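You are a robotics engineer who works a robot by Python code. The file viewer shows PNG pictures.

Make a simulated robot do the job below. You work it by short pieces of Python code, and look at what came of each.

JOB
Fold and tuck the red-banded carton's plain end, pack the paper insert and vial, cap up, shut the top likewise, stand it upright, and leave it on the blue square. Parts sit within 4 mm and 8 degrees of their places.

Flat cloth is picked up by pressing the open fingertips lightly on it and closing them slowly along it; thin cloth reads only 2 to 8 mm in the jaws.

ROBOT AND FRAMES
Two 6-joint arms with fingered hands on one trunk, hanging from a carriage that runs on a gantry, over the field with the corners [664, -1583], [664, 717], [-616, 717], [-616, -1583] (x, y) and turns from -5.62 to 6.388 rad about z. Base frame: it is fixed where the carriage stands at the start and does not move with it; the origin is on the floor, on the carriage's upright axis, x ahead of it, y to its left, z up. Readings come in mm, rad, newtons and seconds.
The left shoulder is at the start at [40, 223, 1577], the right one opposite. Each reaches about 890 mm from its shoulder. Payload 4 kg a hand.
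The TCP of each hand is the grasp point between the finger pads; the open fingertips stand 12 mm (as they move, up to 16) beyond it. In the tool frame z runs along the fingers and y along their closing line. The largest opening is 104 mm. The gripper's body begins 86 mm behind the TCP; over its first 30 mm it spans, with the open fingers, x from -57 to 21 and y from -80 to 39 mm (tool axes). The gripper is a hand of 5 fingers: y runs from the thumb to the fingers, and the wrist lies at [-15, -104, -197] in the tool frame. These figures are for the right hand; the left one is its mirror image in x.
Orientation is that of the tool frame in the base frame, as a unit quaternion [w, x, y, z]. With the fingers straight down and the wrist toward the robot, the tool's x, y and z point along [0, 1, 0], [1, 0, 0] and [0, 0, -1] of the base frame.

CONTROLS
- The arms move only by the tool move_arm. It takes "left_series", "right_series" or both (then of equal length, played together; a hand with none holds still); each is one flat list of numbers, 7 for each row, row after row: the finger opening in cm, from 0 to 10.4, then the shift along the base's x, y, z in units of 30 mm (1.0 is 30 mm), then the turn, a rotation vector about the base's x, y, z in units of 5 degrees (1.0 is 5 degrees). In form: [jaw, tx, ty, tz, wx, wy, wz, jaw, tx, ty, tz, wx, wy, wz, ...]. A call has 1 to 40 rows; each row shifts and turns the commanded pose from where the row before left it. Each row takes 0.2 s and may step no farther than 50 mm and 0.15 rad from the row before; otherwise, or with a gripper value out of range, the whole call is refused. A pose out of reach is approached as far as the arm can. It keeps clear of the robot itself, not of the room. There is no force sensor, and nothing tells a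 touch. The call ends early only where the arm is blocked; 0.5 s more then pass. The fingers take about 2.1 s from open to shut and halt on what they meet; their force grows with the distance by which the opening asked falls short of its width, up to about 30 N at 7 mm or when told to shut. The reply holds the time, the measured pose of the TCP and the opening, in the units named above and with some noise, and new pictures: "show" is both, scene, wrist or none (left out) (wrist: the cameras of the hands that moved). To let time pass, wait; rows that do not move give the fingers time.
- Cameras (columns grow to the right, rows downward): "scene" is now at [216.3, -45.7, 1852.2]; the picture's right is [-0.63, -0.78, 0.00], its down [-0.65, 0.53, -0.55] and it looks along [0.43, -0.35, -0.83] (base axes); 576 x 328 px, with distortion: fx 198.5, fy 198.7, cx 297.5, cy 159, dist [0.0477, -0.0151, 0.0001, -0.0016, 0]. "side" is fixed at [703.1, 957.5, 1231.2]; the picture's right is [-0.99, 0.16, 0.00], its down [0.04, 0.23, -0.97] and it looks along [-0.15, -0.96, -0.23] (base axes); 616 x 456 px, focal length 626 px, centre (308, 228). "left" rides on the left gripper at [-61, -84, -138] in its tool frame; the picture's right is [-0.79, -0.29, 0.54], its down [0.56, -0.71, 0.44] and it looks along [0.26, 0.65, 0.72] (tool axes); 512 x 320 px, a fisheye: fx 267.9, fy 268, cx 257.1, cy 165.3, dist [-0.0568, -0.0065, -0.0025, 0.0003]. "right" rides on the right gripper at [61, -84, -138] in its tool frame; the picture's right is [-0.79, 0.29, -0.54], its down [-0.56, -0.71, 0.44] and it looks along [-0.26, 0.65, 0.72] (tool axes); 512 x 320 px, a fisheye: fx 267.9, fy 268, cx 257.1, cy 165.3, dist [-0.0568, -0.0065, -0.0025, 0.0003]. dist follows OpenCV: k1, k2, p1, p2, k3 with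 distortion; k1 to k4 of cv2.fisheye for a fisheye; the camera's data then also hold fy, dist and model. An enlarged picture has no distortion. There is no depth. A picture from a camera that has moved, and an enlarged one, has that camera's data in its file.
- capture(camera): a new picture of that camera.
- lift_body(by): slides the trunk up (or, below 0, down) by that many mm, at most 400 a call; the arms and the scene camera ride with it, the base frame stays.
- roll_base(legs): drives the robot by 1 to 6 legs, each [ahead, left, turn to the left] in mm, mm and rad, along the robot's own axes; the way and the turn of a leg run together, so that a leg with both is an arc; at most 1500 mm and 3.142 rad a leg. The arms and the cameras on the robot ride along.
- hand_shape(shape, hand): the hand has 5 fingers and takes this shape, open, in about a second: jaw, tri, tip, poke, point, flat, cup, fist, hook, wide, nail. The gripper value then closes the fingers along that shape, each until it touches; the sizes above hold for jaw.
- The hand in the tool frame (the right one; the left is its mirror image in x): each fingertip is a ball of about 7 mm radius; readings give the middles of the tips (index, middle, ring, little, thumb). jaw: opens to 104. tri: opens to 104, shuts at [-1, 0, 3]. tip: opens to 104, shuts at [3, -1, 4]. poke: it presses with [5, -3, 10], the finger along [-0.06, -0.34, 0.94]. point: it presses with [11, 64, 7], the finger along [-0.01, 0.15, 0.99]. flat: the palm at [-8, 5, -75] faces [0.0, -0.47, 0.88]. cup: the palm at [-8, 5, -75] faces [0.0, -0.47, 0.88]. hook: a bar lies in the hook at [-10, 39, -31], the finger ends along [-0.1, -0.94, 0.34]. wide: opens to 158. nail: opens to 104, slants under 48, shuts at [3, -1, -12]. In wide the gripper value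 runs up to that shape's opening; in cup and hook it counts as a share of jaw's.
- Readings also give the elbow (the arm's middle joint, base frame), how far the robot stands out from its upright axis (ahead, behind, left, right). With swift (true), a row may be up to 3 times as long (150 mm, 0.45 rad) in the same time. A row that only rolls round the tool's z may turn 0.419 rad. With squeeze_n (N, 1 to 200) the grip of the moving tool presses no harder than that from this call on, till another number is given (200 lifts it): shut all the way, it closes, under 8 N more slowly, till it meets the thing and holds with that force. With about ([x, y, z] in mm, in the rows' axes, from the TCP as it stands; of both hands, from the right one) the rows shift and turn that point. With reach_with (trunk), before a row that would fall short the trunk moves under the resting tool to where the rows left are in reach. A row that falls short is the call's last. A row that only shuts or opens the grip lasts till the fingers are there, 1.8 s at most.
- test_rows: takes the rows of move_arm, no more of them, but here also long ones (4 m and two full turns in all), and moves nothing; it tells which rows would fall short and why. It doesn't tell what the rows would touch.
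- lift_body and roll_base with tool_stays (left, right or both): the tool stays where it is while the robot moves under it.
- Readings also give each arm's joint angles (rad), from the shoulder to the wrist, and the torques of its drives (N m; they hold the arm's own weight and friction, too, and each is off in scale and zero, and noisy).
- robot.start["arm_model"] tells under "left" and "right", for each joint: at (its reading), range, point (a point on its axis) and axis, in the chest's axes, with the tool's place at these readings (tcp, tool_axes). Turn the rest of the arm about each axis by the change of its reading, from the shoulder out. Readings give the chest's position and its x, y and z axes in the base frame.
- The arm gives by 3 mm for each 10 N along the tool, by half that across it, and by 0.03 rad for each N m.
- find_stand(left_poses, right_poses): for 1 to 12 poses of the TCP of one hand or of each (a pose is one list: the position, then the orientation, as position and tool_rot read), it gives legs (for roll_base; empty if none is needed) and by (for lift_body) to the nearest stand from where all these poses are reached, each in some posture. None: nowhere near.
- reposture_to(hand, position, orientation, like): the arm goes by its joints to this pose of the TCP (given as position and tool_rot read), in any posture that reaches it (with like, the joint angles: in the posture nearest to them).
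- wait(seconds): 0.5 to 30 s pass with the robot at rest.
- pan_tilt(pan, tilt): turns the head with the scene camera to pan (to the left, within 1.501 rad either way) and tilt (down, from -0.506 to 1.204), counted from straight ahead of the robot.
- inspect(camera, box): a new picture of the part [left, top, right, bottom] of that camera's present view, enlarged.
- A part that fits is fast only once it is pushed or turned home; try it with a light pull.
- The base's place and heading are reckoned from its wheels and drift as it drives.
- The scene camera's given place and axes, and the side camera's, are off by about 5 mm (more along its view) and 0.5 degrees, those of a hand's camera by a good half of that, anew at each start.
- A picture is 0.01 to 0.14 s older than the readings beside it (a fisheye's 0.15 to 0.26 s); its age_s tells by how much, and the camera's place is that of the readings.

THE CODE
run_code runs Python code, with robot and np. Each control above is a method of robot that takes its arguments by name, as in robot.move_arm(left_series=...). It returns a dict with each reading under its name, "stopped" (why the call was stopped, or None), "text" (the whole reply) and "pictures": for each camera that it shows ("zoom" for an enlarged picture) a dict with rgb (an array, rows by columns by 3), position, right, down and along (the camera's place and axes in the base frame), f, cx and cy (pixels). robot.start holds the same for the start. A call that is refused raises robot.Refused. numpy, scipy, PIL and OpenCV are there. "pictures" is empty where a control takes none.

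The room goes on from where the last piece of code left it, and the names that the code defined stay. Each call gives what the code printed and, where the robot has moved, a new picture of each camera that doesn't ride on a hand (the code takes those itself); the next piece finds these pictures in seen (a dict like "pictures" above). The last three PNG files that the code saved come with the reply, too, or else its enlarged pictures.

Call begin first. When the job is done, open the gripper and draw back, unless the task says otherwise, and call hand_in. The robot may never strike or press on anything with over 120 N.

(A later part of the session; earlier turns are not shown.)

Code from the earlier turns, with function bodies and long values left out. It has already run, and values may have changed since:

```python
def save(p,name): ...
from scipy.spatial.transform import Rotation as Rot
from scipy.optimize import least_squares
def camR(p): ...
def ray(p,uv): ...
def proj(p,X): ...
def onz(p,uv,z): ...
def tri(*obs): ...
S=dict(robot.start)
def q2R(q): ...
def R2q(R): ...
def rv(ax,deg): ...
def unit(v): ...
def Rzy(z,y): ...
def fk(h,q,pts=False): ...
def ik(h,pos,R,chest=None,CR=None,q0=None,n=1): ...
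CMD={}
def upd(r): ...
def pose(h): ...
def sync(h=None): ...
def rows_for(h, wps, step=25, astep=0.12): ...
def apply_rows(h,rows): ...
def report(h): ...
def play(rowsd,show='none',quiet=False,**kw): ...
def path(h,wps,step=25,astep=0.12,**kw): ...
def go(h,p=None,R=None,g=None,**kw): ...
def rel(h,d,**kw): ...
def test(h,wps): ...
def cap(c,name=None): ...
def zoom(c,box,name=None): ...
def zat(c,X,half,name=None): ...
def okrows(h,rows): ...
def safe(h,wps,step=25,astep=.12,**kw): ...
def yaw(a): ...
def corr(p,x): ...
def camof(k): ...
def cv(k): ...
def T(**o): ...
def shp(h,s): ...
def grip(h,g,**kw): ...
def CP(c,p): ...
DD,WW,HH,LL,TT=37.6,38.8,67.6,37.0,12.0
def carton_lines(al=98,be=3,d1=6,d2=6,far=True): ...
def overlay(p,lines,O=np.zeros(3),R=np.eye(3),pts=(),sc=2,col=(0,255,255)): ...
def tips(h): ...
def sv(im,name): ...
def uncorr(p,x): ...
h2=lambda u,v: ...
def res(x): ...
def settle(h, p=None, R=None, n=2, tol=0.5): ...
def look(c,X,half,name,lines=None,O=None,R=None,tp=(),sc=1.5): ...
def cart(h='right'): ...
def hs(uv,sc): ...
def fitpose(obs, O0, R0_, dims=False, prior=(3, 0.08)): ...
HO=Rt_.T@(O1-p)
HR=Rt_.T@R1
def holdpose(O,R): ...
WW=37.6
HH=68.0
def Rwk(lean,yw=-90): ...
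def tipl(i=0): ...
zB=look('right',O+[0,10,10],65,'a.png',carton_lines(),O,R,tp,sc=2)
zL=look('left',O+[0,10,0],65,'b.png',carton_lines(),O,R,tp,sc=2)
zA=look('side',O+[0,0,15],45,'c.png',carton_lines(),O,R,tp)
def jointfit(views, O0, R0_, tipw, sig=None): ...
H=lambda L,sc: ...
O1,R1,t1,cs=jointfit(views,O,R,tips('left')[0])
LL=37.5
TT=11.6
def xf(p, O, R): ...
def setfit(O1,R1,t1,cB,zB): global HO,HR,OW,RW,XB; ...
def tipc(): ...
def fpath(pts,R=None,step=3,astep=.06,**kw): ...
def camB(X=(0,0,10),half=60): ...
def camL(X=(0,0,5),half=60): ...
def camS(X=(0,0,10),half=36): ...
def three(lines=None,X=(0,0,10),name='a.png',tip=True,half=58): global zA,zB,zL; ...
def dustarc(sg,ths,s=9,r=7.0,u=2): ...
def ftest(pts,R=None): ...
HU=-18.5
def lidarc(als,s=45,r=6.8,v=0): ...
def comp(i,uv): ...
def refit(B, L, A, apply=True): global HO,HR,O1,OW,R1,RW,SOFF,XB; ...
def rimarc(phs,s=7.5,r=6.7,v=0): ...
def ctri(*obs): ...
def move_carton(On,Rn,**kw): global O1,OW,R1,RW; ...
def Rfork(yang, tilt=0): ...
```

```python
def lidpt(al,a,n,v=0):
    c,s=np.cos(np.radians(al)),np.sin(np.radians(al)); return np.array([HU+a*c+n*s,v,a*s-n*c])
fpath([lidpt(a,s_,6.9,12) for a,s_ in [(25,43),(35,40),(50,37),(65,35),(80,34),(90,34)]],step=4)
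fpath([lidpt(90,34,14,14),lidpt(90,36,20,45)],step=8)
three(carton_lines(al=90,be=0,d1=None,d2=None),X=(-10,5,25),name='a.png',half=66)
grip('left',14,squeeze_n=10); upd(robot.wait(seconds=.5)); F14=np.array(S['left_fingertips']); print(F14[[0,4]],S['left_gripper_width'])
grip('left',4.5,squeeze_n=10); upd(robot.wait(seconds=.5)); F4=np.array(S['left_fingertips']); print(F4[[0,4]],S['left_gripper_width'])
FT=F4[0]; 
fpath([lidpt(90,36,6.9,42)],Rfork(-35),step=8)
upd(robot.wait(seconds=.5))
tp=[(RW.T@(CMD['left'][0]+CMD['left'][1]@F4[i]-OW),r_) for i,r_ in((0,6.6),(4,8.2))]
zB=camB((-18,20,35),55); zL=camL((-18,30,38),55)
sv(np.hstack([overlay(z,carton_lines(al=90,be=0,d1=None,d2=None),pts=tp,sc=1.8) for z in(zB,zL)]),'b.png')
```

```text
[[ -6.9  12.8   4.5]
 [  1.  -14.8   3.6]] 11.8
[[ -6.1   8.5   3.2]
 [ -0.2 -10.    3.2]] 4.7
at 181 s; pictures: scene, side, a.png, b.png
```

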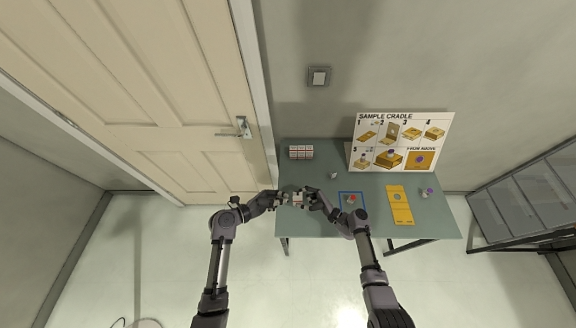

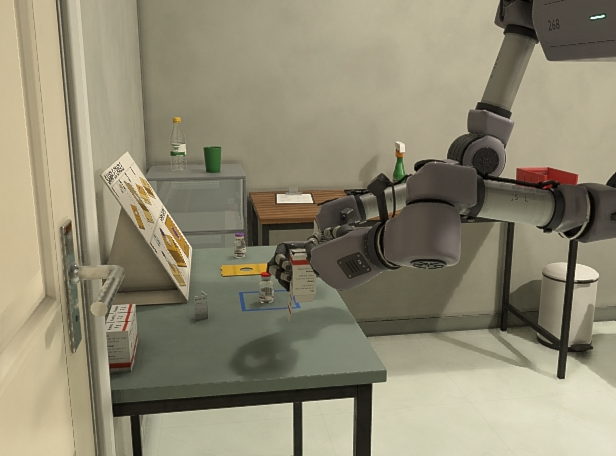

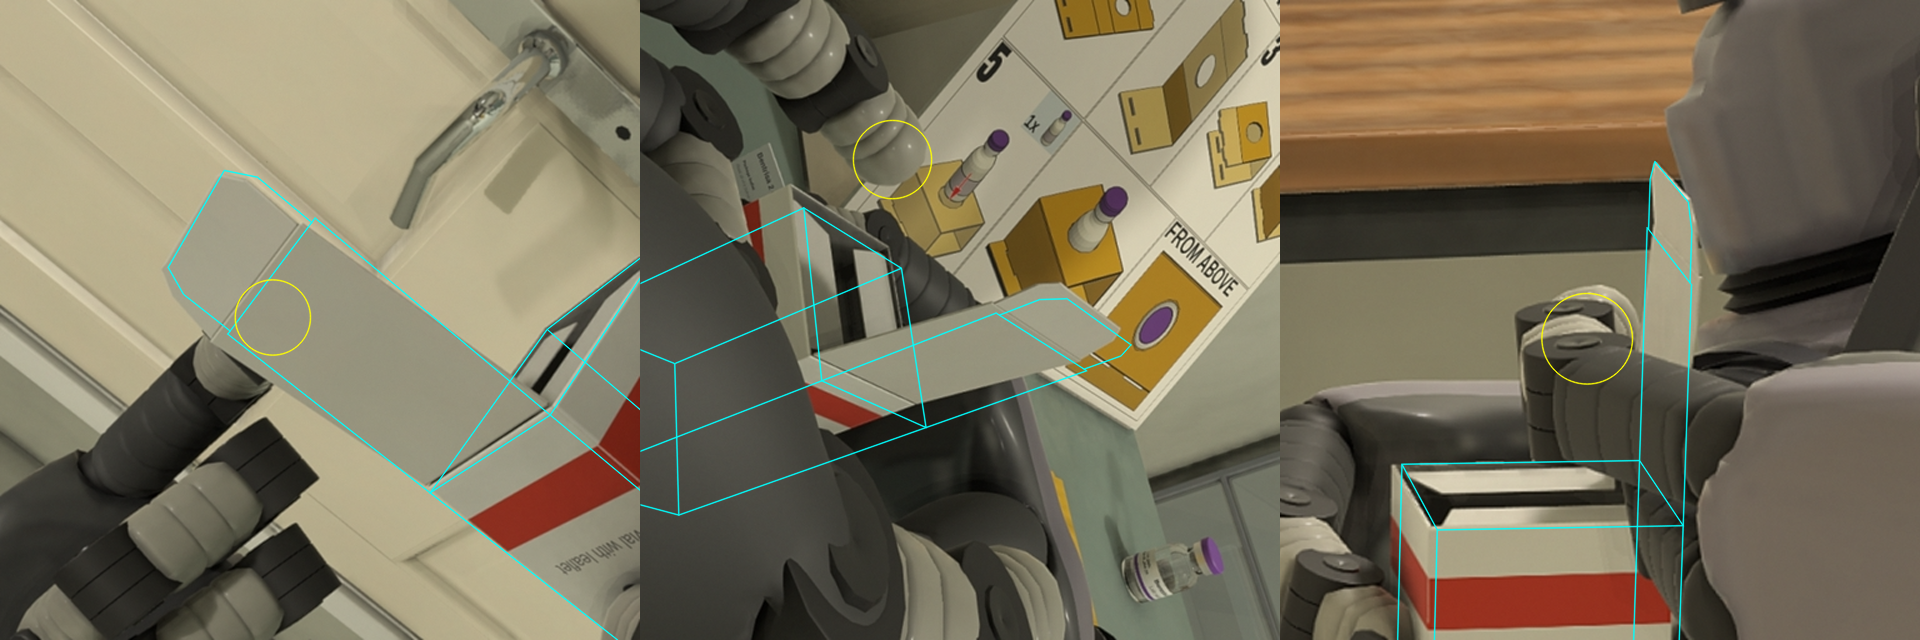

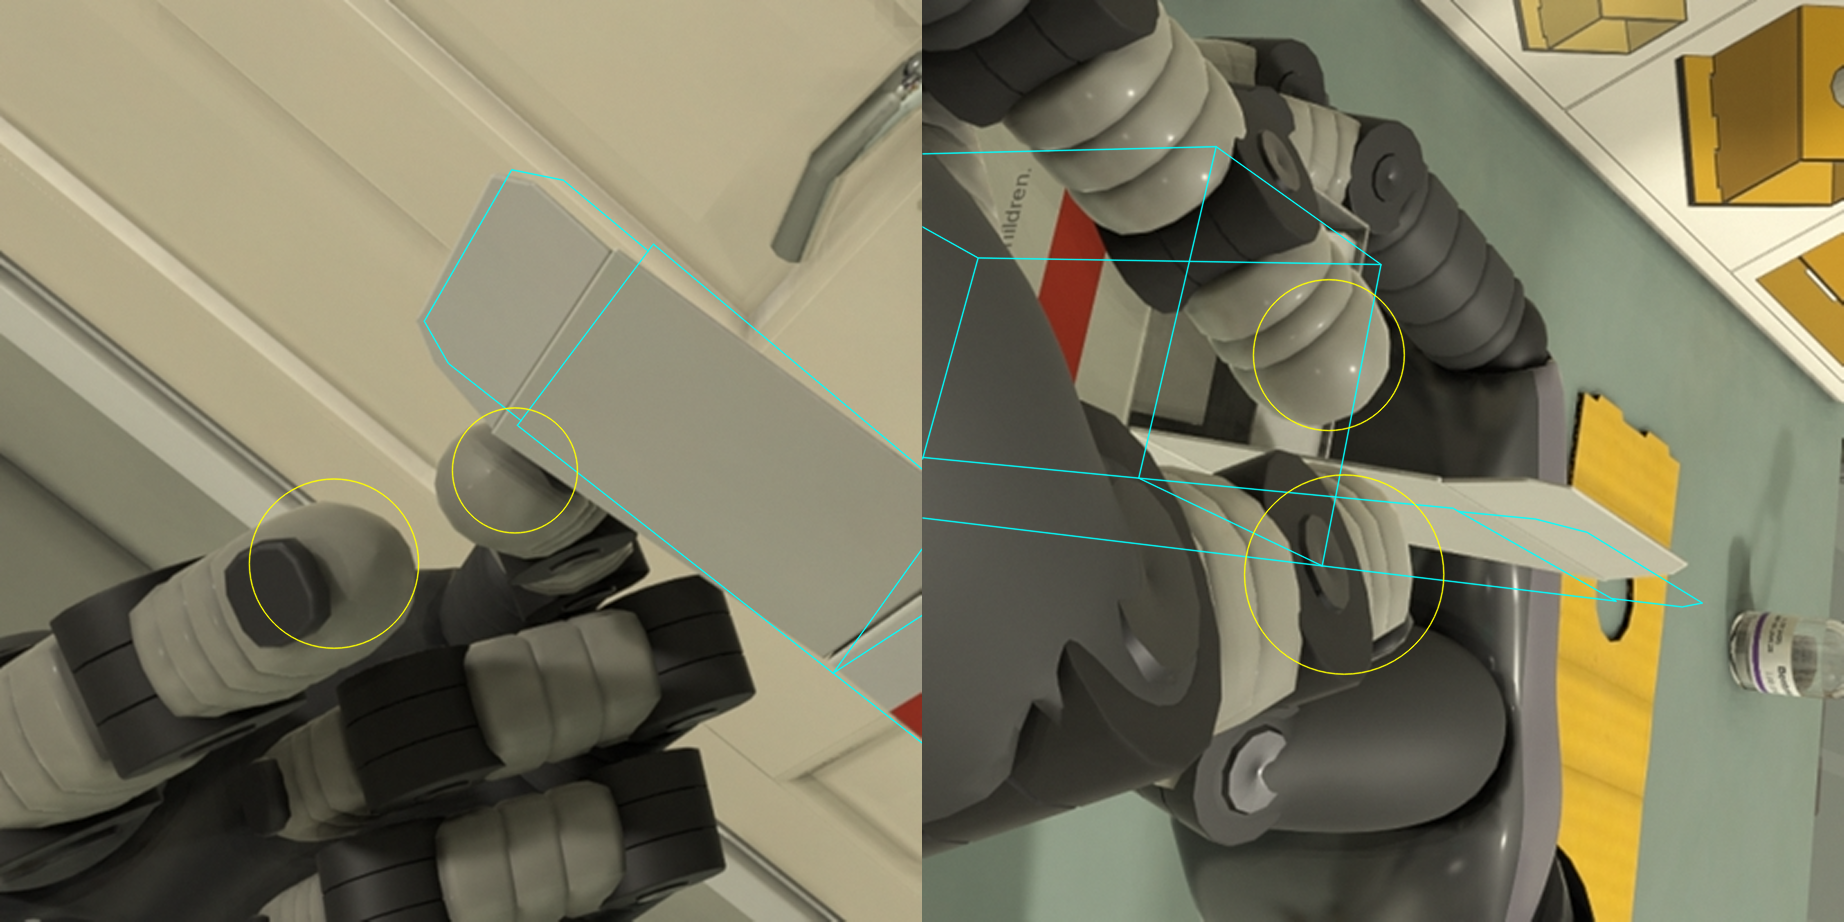

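```python
def lidgeo(al,be,L=None,t=None,hw=0.,hu=None):
    L=LL if L is None else L; t=TT if t is None else t; hu=HU if hu is None else hu
    a=np.radians(al);b=np.radians(al-be)
    C=np.array([hu+L*np.cos(a),0,hw+L*np.sin(a)]); return C,C+t*np.array([np.cos(b),0,np.sin(b)])
HW=0.; KL=18.3; KT=14.3
def fitall(views,al0,be0,free=False,apply=True):
    global HO,HR,OW,RW,O1,R1,LL,TT,HW,KL,KT,FT,FTH,AL,BE
    pc,Rc_=CMD['left']; t0=tipc(); th0=RW.T@(pc+Rc_@FTH-OW); n=len(views)
    def cams(x): return [corr(v[0],x[19+6*i:25+6*i]) for i,v in enumerate(views)]
    def f(x):
        R=Rot.from_rotvec(x[3:6]).as_matrix(); O=x[:3]; o=[]
        C,Tp=lidgeo(al0+x[12],be0+x[13],LL+x[14],TT+x[15],HW+x[16])
        for p,v in zip(cams(x),views):
            for k,uv in v[2]:
                w=1.
                if k=='tip': X=t0+x[6:9];w=1.5
                elif k=='thumb': X=t0+x[6:9]+(th0-t0)+x[9:12];w=2.
                elif k[0]=='c': X=O+R@(C+[0,k[1]*(KL+x[17]),0])
                elif k[0]=='t': X=O+R@(Tp+[0,k[1]*(KT+x[18]),0])
                else: X=O+R@np.array([k[0]*DD/2,k[1]*WW/2,-k[2]*HH])
                o.append((proj(p,X)[0]-uv)/w)
        pr=[np.r_[x[19+6*i:22+6*i]/v[1],x[22+6*i:25+6*i]/.003] for i,v in enumerate(views)]
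        return np.r_[np.concatenate(o),x[:3]/4,x[3:6]/.06,x[6:9]/2.5,x[9:12]/.8,x[12:14]/30,x[14:19]/(1. if free else .05),np.concatenate(pr)]
    s=least_squares(f,np.zeros(19+6*n)); x=s.x; m=sum(len(v[2]) for v in views)*2
    O=x[:3]; R=Rot.from_rotvec(x[3:6]).as_matrix(); tc=R.T@(t0+x[6:9]-O); thc=R.T@(th0+x[6:9]+x[9:12]-O)
    AL,BE=al0+x[12],be0+x[13]; C,Tp=lidgeo(AL,BE,LL+x[14],TT+x[15],HW+x[16])
    print('O',O,'rot',np.degrees(x[3:6]),'tip',tc,'(was',t0,') thumb',thc); print('al,be %.1f %.1f'%(AL,BE),'geo',x[14:19]+[LL,TT,HW,KL,KT],'C',C,'T',Tp,'r %.1f'%np.hypot(Tp[0]-HU,Tp[2]-HW)); print('res',s.fun[:m].round(1))
    if not apply: return
    if free: LL,TT,HW,KL,KT=x[14:19]+[LL,TT,HW,KL,KT]
    FTH=FTH+Rc_.T@RW@x[9:12]
    tw=OW+RW@t0; RW=RW@R; OW=tw-RW@tc
    for v,c in zip(views,cams(x)):
        z=v[0]; cc=xf(c,O,R); D=camR(z).T@camR(cc); d=z['position']-D@cc['position']
        if z is zB: HO=HO+HR@d; HR=HR@D
        if z is zA: O1=O1+R1@d; R1=R1@D
FTH=F4[4].copy()
H2=lambda L,off:[(k,hs((uv[0]-off,uv[1]),1.8)) for k,uv in L]
views=[(zB,.4,H2([(('c',-1),(615,249)),(('c',1),(492,432)),(('t',-1),(494,177)),(('t',1),(419,320)),((-1,1,0),(835,671)),('tip',(500,487)),('thumb',(343,575))],0)),
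(zL,2.5,H2([((-1,1,0),(1130,428)),((1,-1,0),(1368,229)),(('c',1),(1440,479)),(('c',-1),(1603,580)),(('t',1),(1573,486)),(('t',-1),(1687,565)),('tip',(1318,353))],922))]
fitall(views,92,0,free=True,apply=False)
three(None,X=(-8,5,20),name='a.png',half=60,tip=False);
```

```text
O [ 1.02  0.34 -0.01] rot [-0.57  1.15 -0.79] tip [-16.61  39.    35.98] (was [-11.6  42.   36. ] ) thumb [-33.59  38.23  40.29]
al,be 95.2 12.2 geo [38.14 11.03  0.63 18.81 13.58] C [-21.98   0.    38.61] T [-20.65   0.    49.56] r 49.6
res [ 0.5  1.5  0.3  0.3 -0.  -0.9 -0.8  0.2  0.  -1.4  0.7 -0.2 -0.9  0.3 -1.1  0.3  0.1  0.8  0.5 -0.2  2.  -0.2 -0.4  0.8 -0.9 -1.2 -0.1 -0.2]
at 182 s; pictures: scene, side, a.png
```

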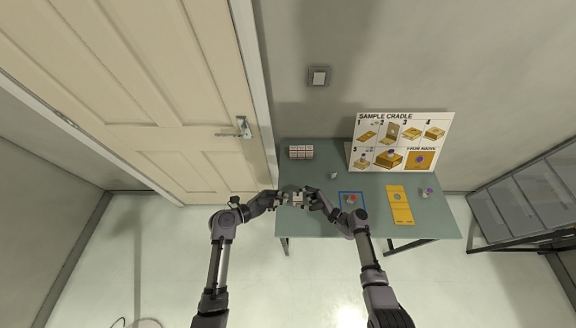

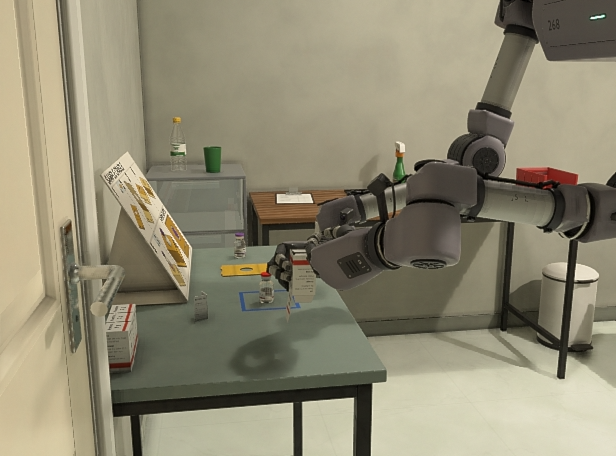

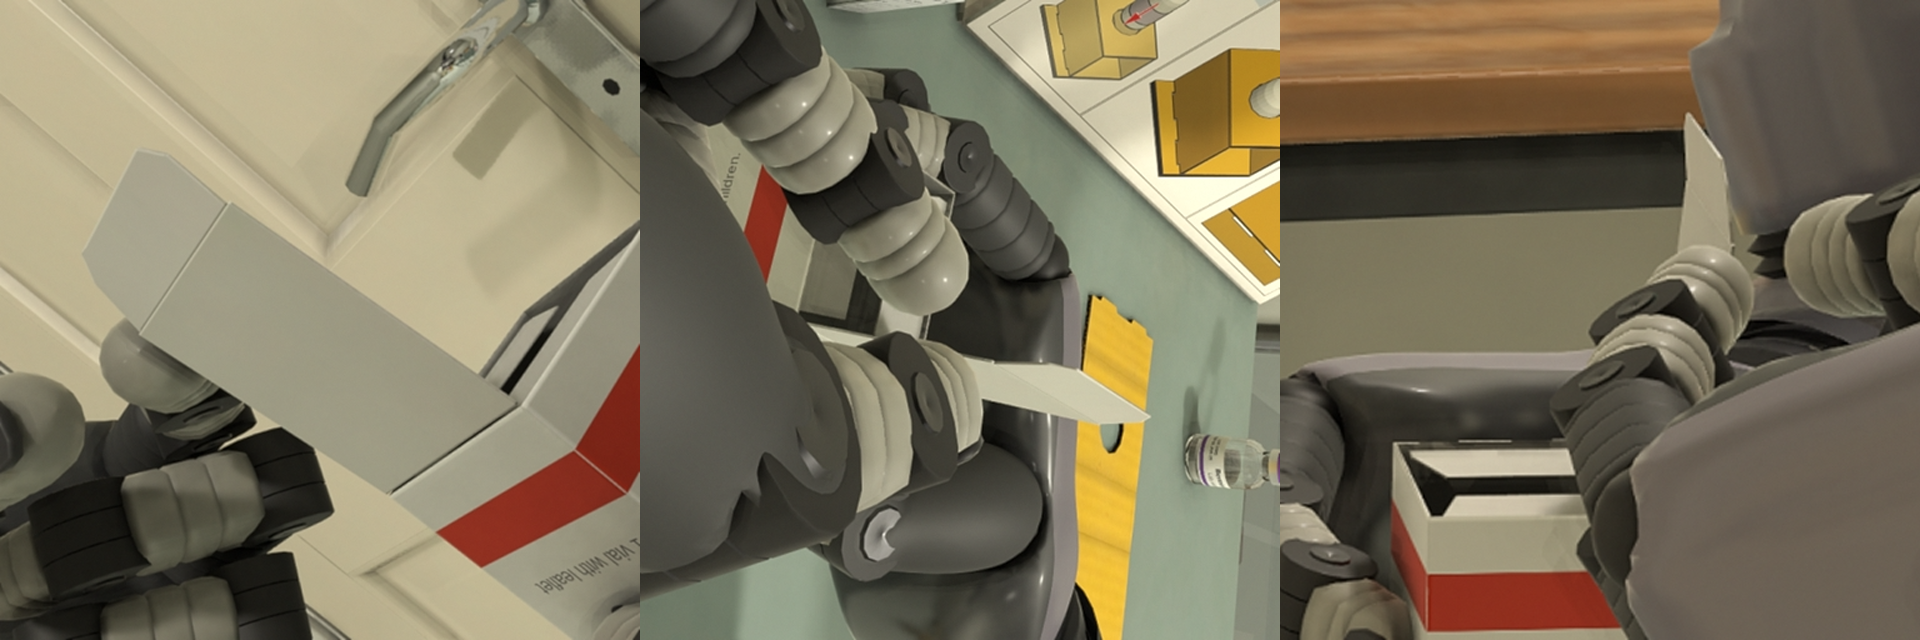

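```python
def V3(B,L,A,sL=2.): return [(z,sg,[(k,comp(i,uv)) for k,uv in pts]) for i,(z,sg,pts) in enumerate([(zB,.4,B),(zL,sL,L),(zA,1.5,A)]) if pts]
fitall(V3([(('c',-1),(229,202)),(('c',1),(139,333)),(('t',-1),(136,151)),(('t',1),(82,254)),((-1,-1,0),(524,407)),((-1,1,0),(392,496)),('tip',(144,365))],
 [((1,-1,0),(954,193)),(('c',1),(995,361)),(('t',1),(1081,370)),(('t',-1),(1151,416)),('tip',(918,265))],
 [((1,-1,0),(1393,443)),((1,1,0),(1428,517)),(('t',-1),(1689,113)),(('t',1),(1722,153)),('tip',(1707,293)),('thumb',(1840,250))]),95,10,free=True)
report('left'); print(S['left_fingertips'],FT,FTH)
```

```text
O [0.63 0.19 0.29] rot [-0.44  0.48 -0.69] tip [-15.36  40.73  36.27] (was [-11.6  42.   36. ] ) thumb [-33.02  40.29  41.88]
al,be 96.0 11.2 geo [37.79 10.82  0.29 18.74 13.13] C [-22.46   0.    37.87] T [-21.49   0.    48.65] r 48.7
res [ 0.4  0.2 -0.1  0.1  0.2  0.2 -0.  -0.7 -0.2  0.4 -0.5  0.4  0.4 -1.4  0.5  0.2  0.5  0.1 -0.7  0.4 -0.  -0.2 -0.  -0.5 -0.9 -0.1 -0.4  0.4  0.3
 -1.7 -0.1  0.9  1.3  0.6  0.5  0. ]
left pos [ 532.8   43.2 1002.3] err [-1.67 -0.14  0.86] aerr [-0.15  0.28 -0.17] w 5.0 q [ 0.03 -0.05  1.72  1.05 -1.12  0.87]
[[-6.1, 8.5, 3.2], [10.9, -3.2, -46.8], [26.7, -6.6, -54.6], [42.4, -10.4, -61.7], [-0.2, -10.0, 3.2]] [-6.1  8.5  3.2] [-0.71 -9.24  3.39]
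at 182 s; pictures: none, as the robot has not moved
```

```python
def lidpt(al,a,n,v=0):
    c,s=np.cos(np.radians(al)),np.sin(np.radians(al)); return np.array([HU+a*c+n*s,v,HW+a*s-n*c])
def Rpsi(al,psi):
    d=FTH-FT; off=np.degrees(np.arctan2(*(lambda e:(e[2],e[0]))(RW.T@Rfork(0)@d)))%360   # axis angle at yang=0
    return Rfork((al-psi)-off)
def forkpose(al,a,n,psi,v):
    R=Rpsi(al,psi); return (OW+RW@lidpt(al,a,n,v)-R@FT,R)
def thumbc(): return RW.T@(CMD['left'][0]+CMD['left'][1]@FTH-OW)
def lidlines(al=None,be=None):
    al=AL if al is None else al; be=BE if be is None else be
    C,Tp=lidgeo(al,be); ev=np.array([0,1.,0]); Hh=np.array([HU,0,HW]); M=C+(Tp-C)*.66
    return carton_lines(None,0,None,None)[:1]+[np.array([Hh-KL*ev,C-KL*ev,C+KL*ev,Hh+KL*ev]),np.array([C-(KL-1)*ev,M-(KL-1)*ev,Tp-KT*ev,Tp+KT*ev,M+(KL-1)*ev,C+(KL-1)*ev])]
def three(lines=None,X=(0,0,10),name='a.png',tip=True,half=58):
    global zB,zL,zA
    upd(robot.wait(seconds=.5))
    zB=camB(X,half); zL=camL(X,half); zA=camS(X,half*.62); tp=[(tipc(),6.6)] if tip else []
    if tip and S['left_shape']=='tip': tp.append((thumbc(),8.))
    ims=[overlay(z,lines or [],pts=tp,sc=1.25) for z in(zB,zL)]
    s=overlay(zA,lines or [],pts=tp,sc=640/456)[:640,112:752]
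    im=np.hstack(ims+[s]); 
    if name: sv(im,name)
a0=AL
safe('left',[forkpose(a0,LL-2,8.2,-75,40),forkpose(a0,LL-2,8.2,-75,27)],step=4,astep=.05,quiet=True); print(tipc(),thumbc())
three(lidlines(),X=(-14,8,26),name='a.png',half=56)
three(None,X=(-14,8,26),name='b.png',half=56,tip=False)
```

```text
[-14.1   27.    36.74] [-32.41  26.81  39.64]
at 185 s; pictures: scene, side, a.png, b.png
```

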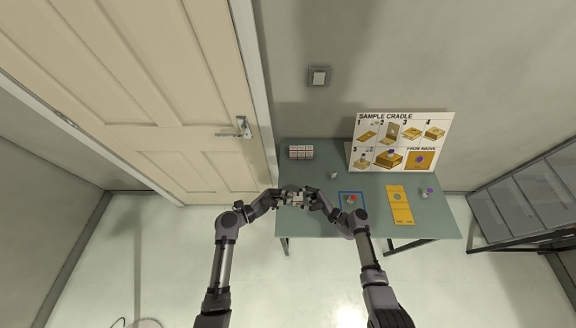

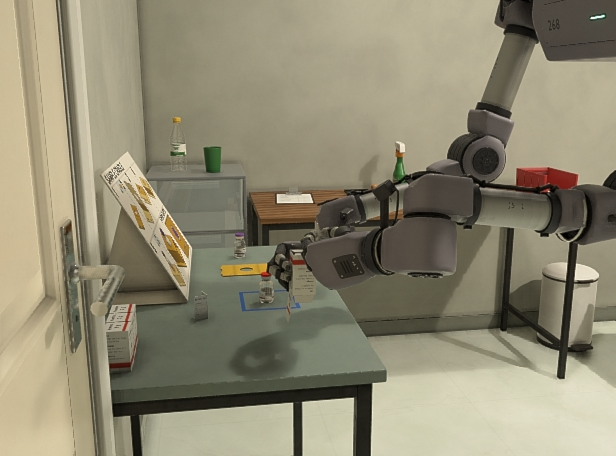

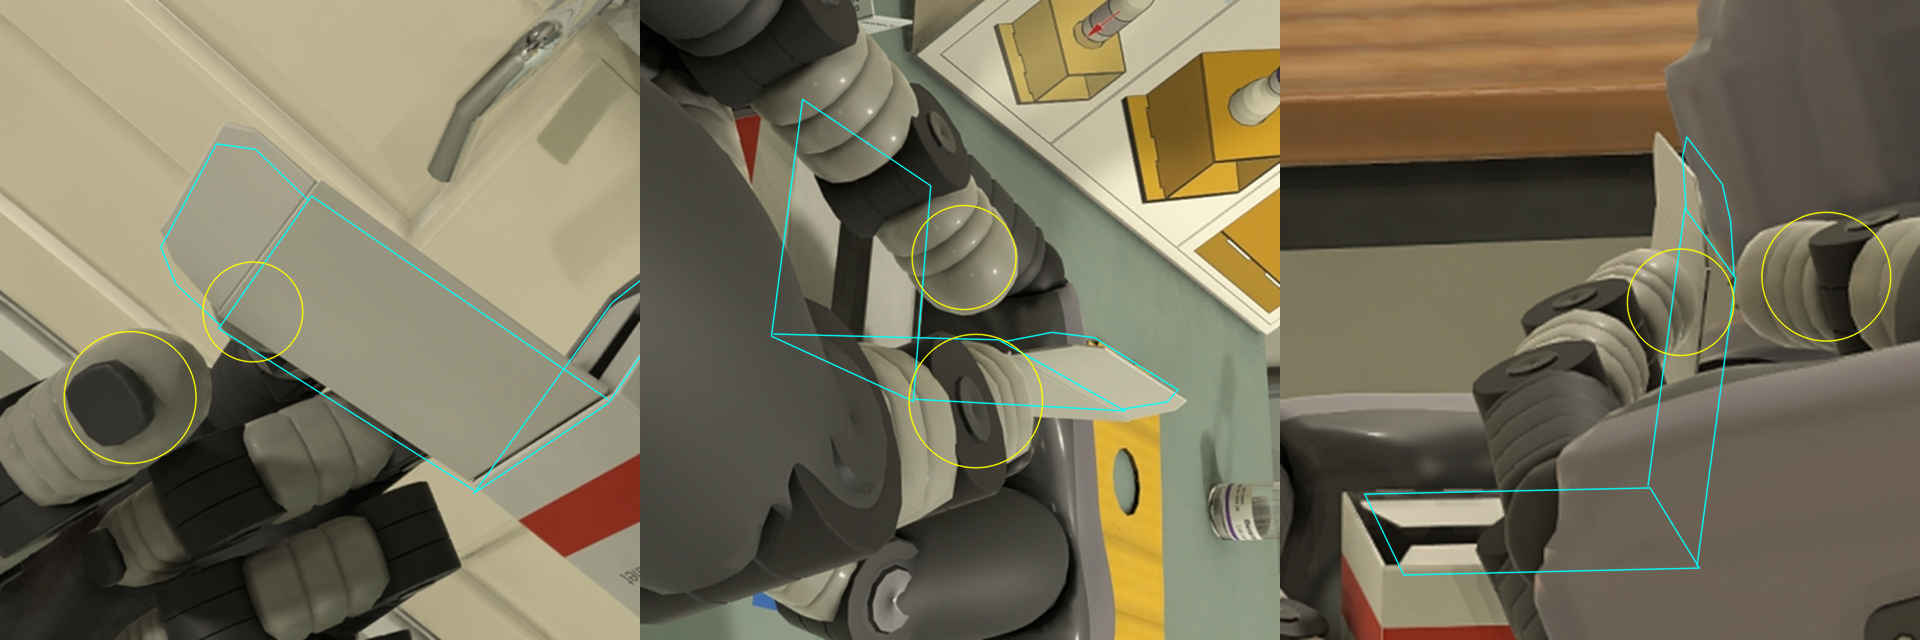

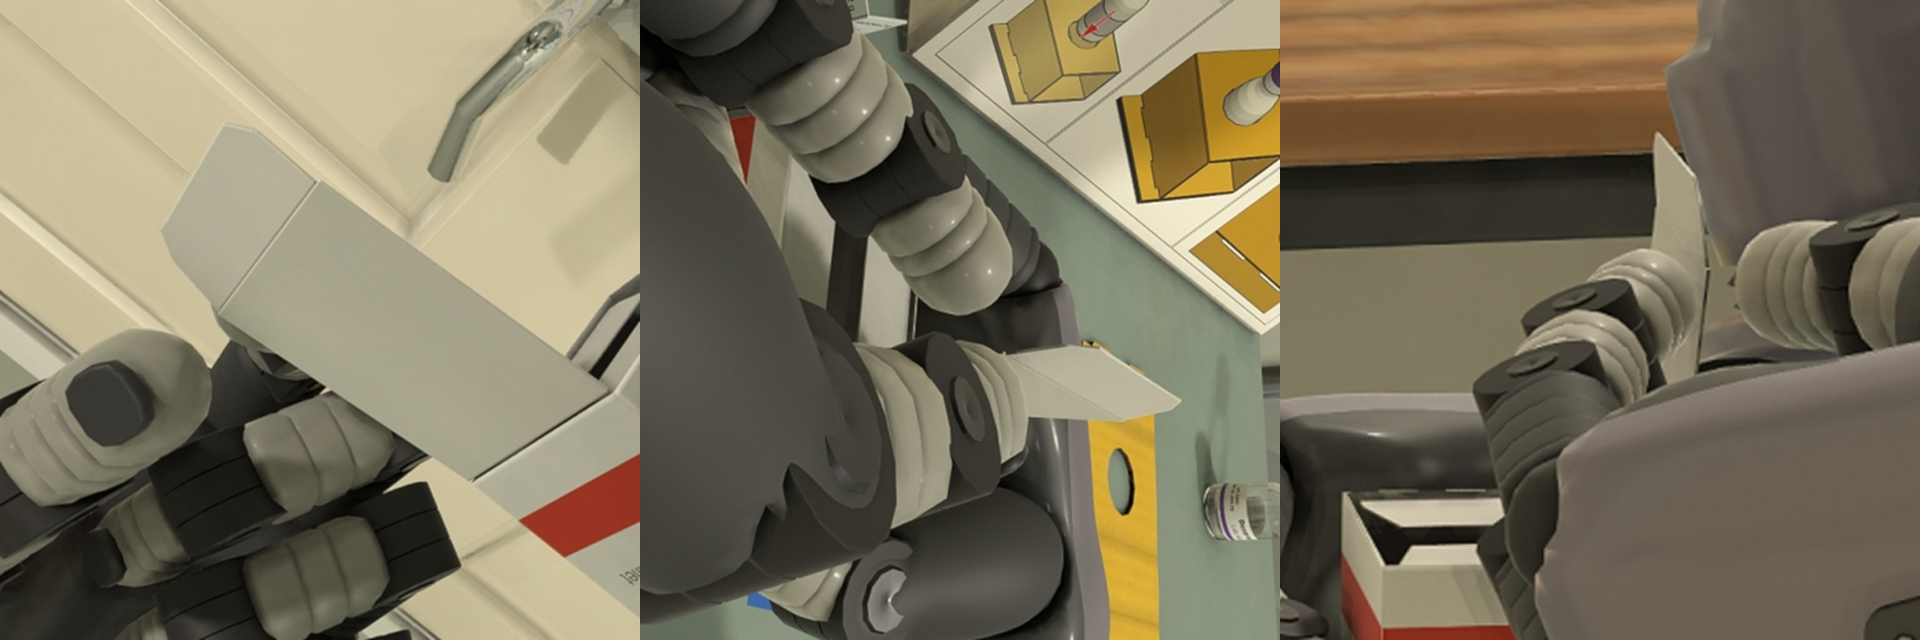

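```python
def forkbend(al,be,s,v=10,ri=6.2,ro=7.3,D=18.7):
    b=np.radians(be); oa=s*np.cos(b)+ro*np.sin(b); on=s*np.sin(b)-ro*np.cos(b)
    dn=on-ri; da=np.sqrt(D*D-dn*dn); psi=np.degrees(np.arctan2(dn,da))
    return forkpose(al,LL+oa-da,ri,psi,v)
a0=95
safe('left',[forkpose(a0,LL-2,8.2,-75,10),forkpose(a0,LL-4,7.6,-55,10),forkbend(a0,11,8),forkbend(a0,20,8.5),forkbend(a0,30,9),forkbend(a0,42,9.3)],step=2.5,astep=.04,quiet=True)
three(lidlines(a0,42),X=(-14,8,26),name='a.png',half=56)
three(None,X=(-14,8,26),name='b.png',half=56,tip=False)
```

```text
at 193 s; pictures: scene, side, a.png, b.png
```

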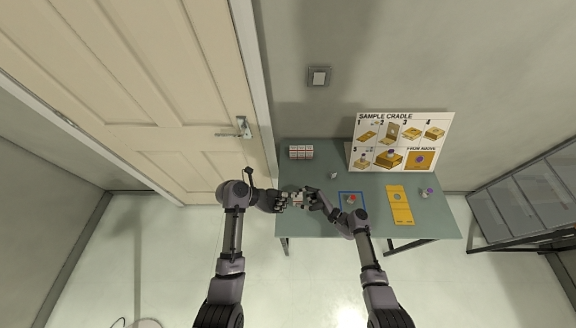

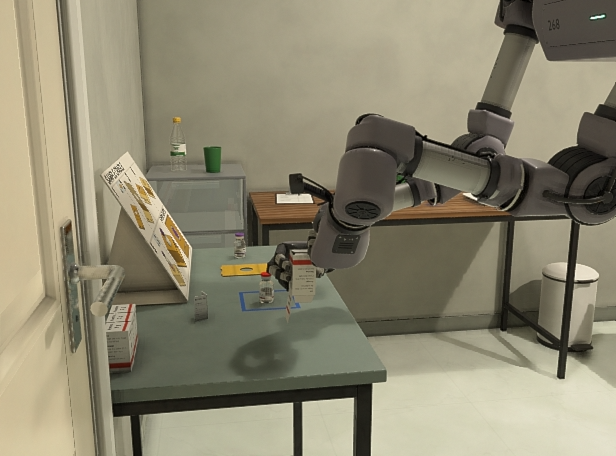

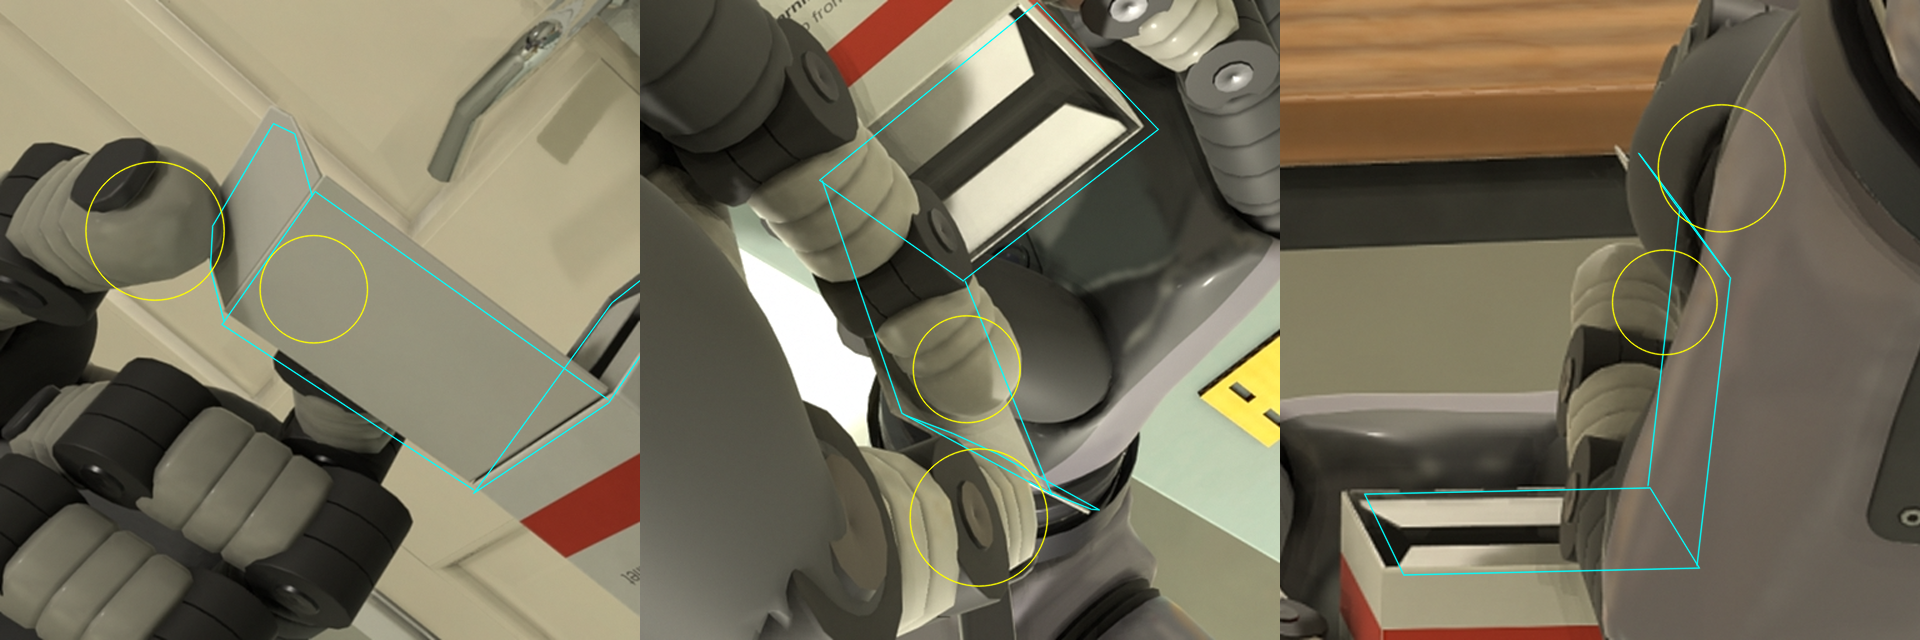

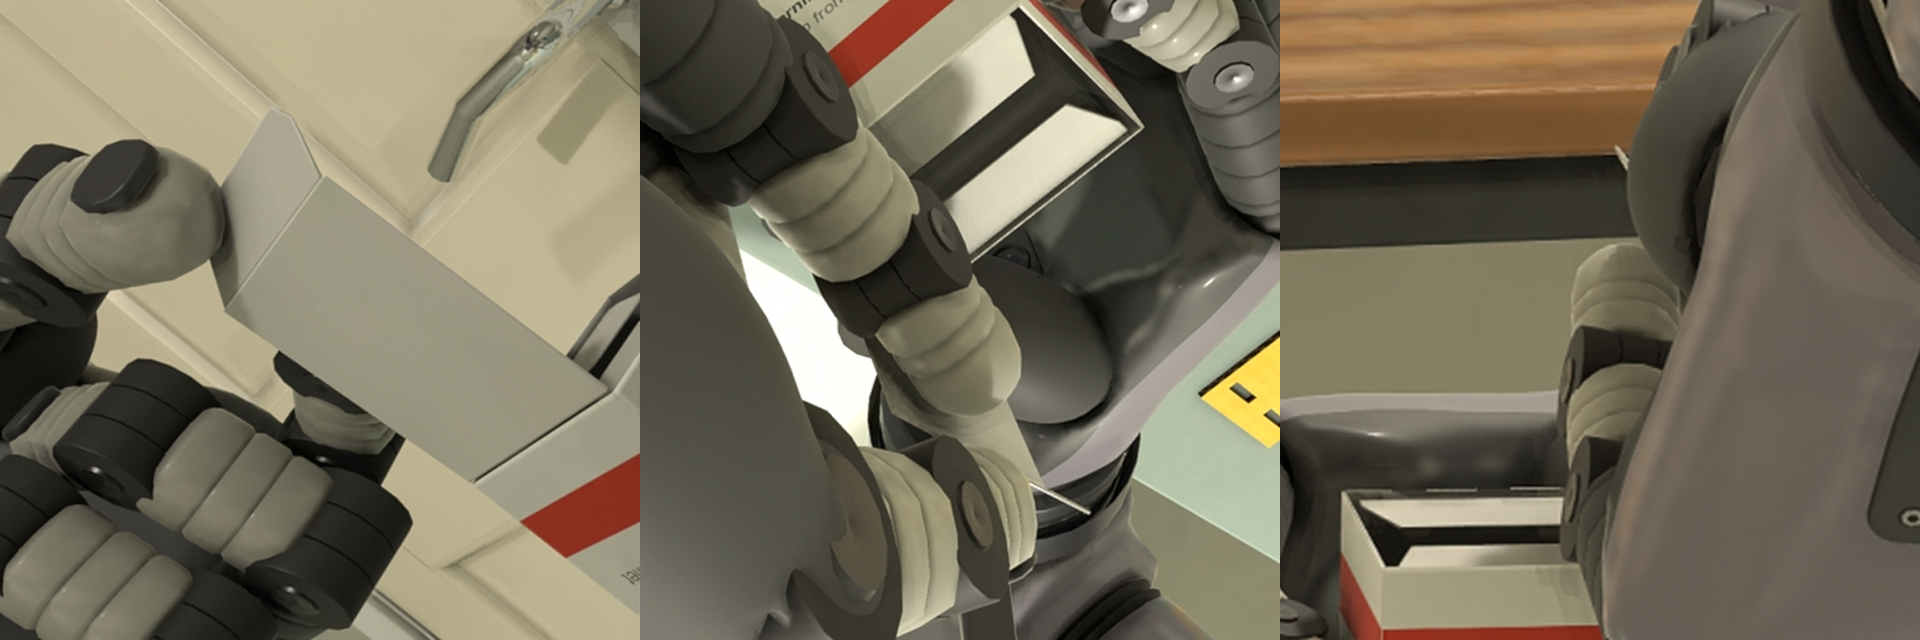

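```python
safe('left',[forkbend(a0,52,8.5,v=11),forkbend(a0,65,8,v=12),forkbend(a0,80,7.5,v=12,ri=7)],step=2,astep=.04,quiet=True)
three(lidlines(a0,80),X=(-14,8,26),name='a.png',half=56)
three(None,X=(-14,8,26),name='b.png',half=56,tip=False); report('left')
```

```text
left pos [ 542.5   16.5 1004.5] err [1.01 1.79 0.86] aerr [-0.21 -0.16  0.05] w 5.0 q [ 0.35 -0.12  1.49  0.86 -1.8   1.9 ]
at 195 s; pictures: scene, side, a.png, b.png
```

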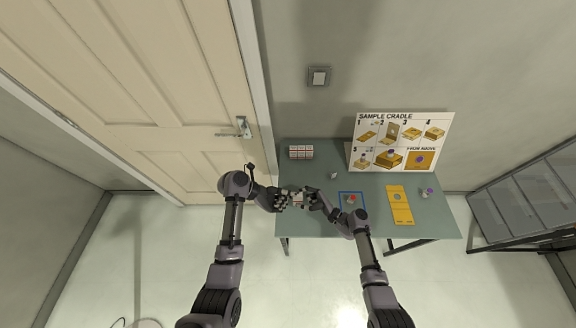

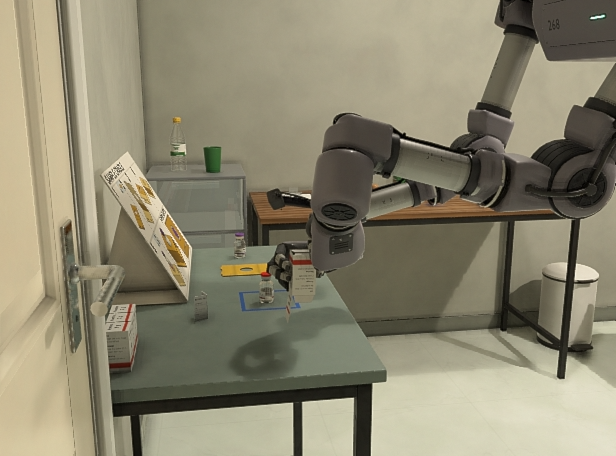

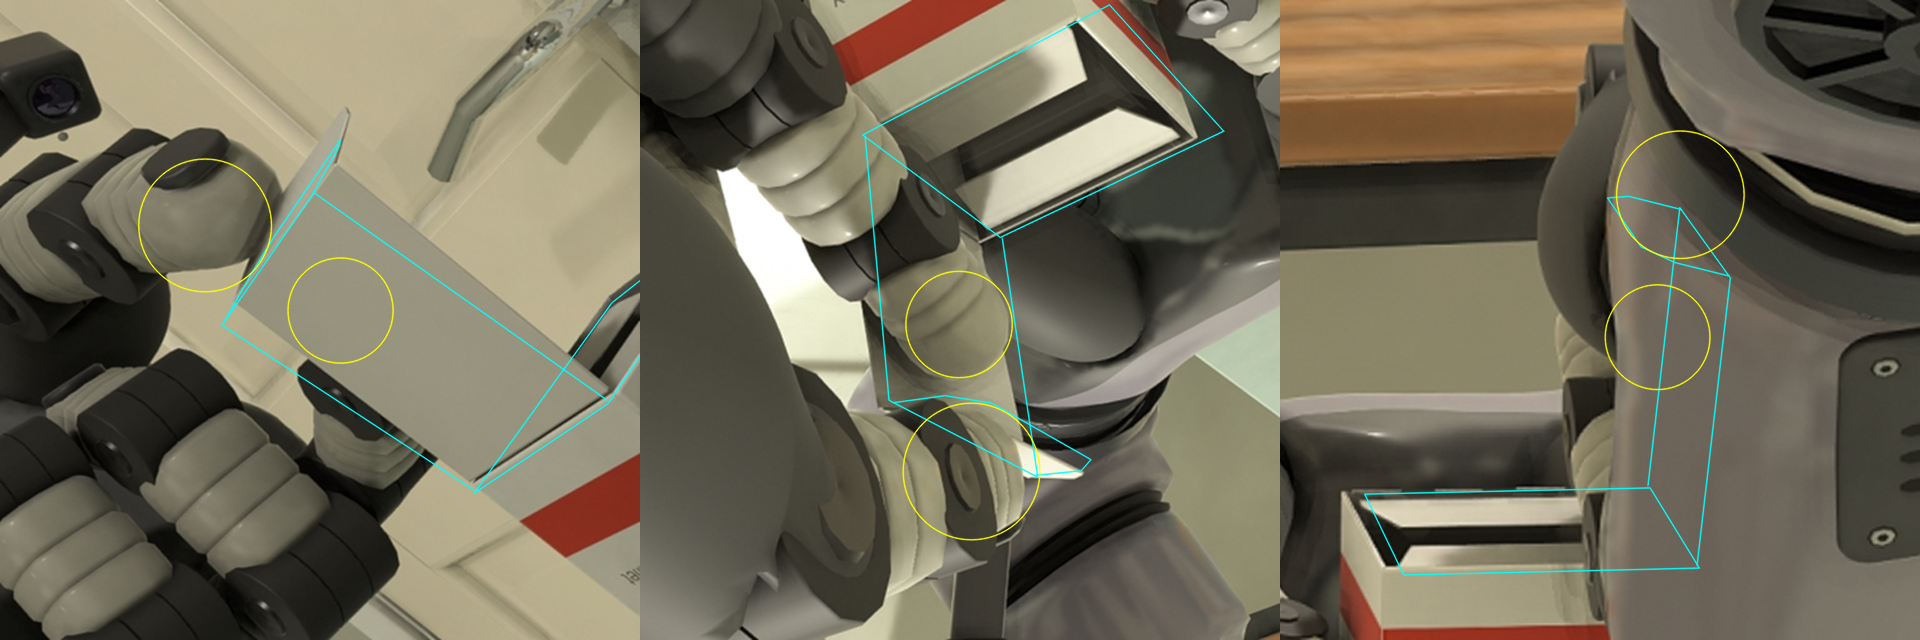

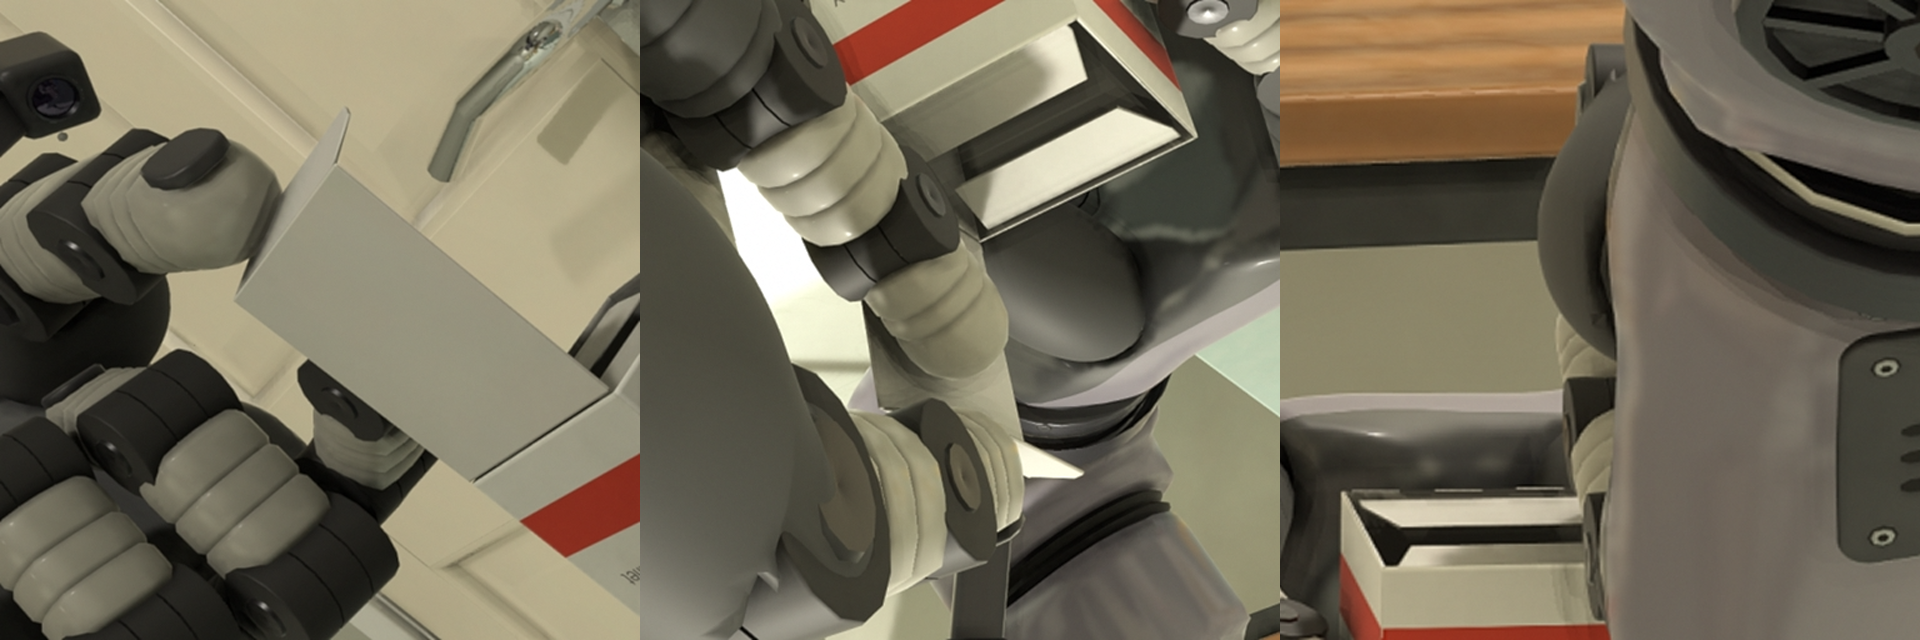

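```python
fitall(V3([(('c',-1),(337,164)),(('c',1),(235,299)),(('t',-1),(346,107)),((-1,-1,0),(613,395)),((-1,1,0),(475,483)),('thumb',(213,202))],
 [((1,-1,0),(1197,138)),((1,1,0),(1084,17)),((-1,-1,0),(983,241)),(('t',-1),(1083,472)),('tip',(955,325))],[]),89,70)
def inlid(p,al=None):
    al=AL if al is None else al; c,s=np.cos(np.radians(al)),np.sin(np.radians(al)); du,dw=p[0]-HU,p[2]-HW
    return np.array([du*c+dw*s-LL,du*s-dw*c,p[1]])
print('thumb in lid',inlid(thumbc()),'index',inlid(tipc()))
def thpath(pts,R=None,step=2,astep=.05):
    R=CMD['left'][1] if R is None else R
    return safe('left',[(OW+RW@np.array(p,float)-R@FTH,R) for p in pts],step=step,astep=astep,quiet=True)
def thumb_on(al,be,s=8,ro=7.5,v=11):
    b=np.radians(be); return lidpt(al,LL+s*np.cos(b)+ro*np.sin(b),s*np.sin(b)-ro*np.cos(b),v)
print(thumb_on(AL,BE),thumb_on(AL,90),thumb_on(AL,105))
```

```text
O [ 0.65 -0.52 -0.  ] rot [0.9  0.26 0.32] tip [-11.18  12.83  28.86] (was [-13.93  12.    28.4 ] ) thumb [-14.41  13.25  47.6 ]
al,be 91.7 67.9 geo [37.78 10.82  0.28 18.75 13.14] C [-19.63   0.    38.04] T [-9.72  0.   42.4 ] r 43.0
res [-0.8  0.3  0.4 -0.9 -0.7  0.5  1.2 -0.2 -0.1  0.4  0.3 -0.1  1.4 -1.  -0.4  0.6 -1.5  0.7  0.8 -0.5 -0.4  0.2]
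thumb in lid [ 9.37  5.5  13.25] index [-9.45  8.17 12.83]
[-15.33  11.    48.15] [-11.86  11.    45.8 ] [-10.12  11.    43.53]
at 195 s; pictures: none, as the robot has not moved
```

```python
a0=92
thpath([thumb_on(a0,b,8.5,v=12) for b in (78,88,98,108)],step=1.5)
three(lidlines(a0,108),X=(-8,8,24),name='a.png',half=56)
thpath([thumbc()+[0,0,2],thumbc()+[0,24,2]],step=4)
three(None,X=(-8,8,24),name='b.png',half=56,tip=False)
```

```text
at 200 s; pictures: scene, side, a.png, b.png
```

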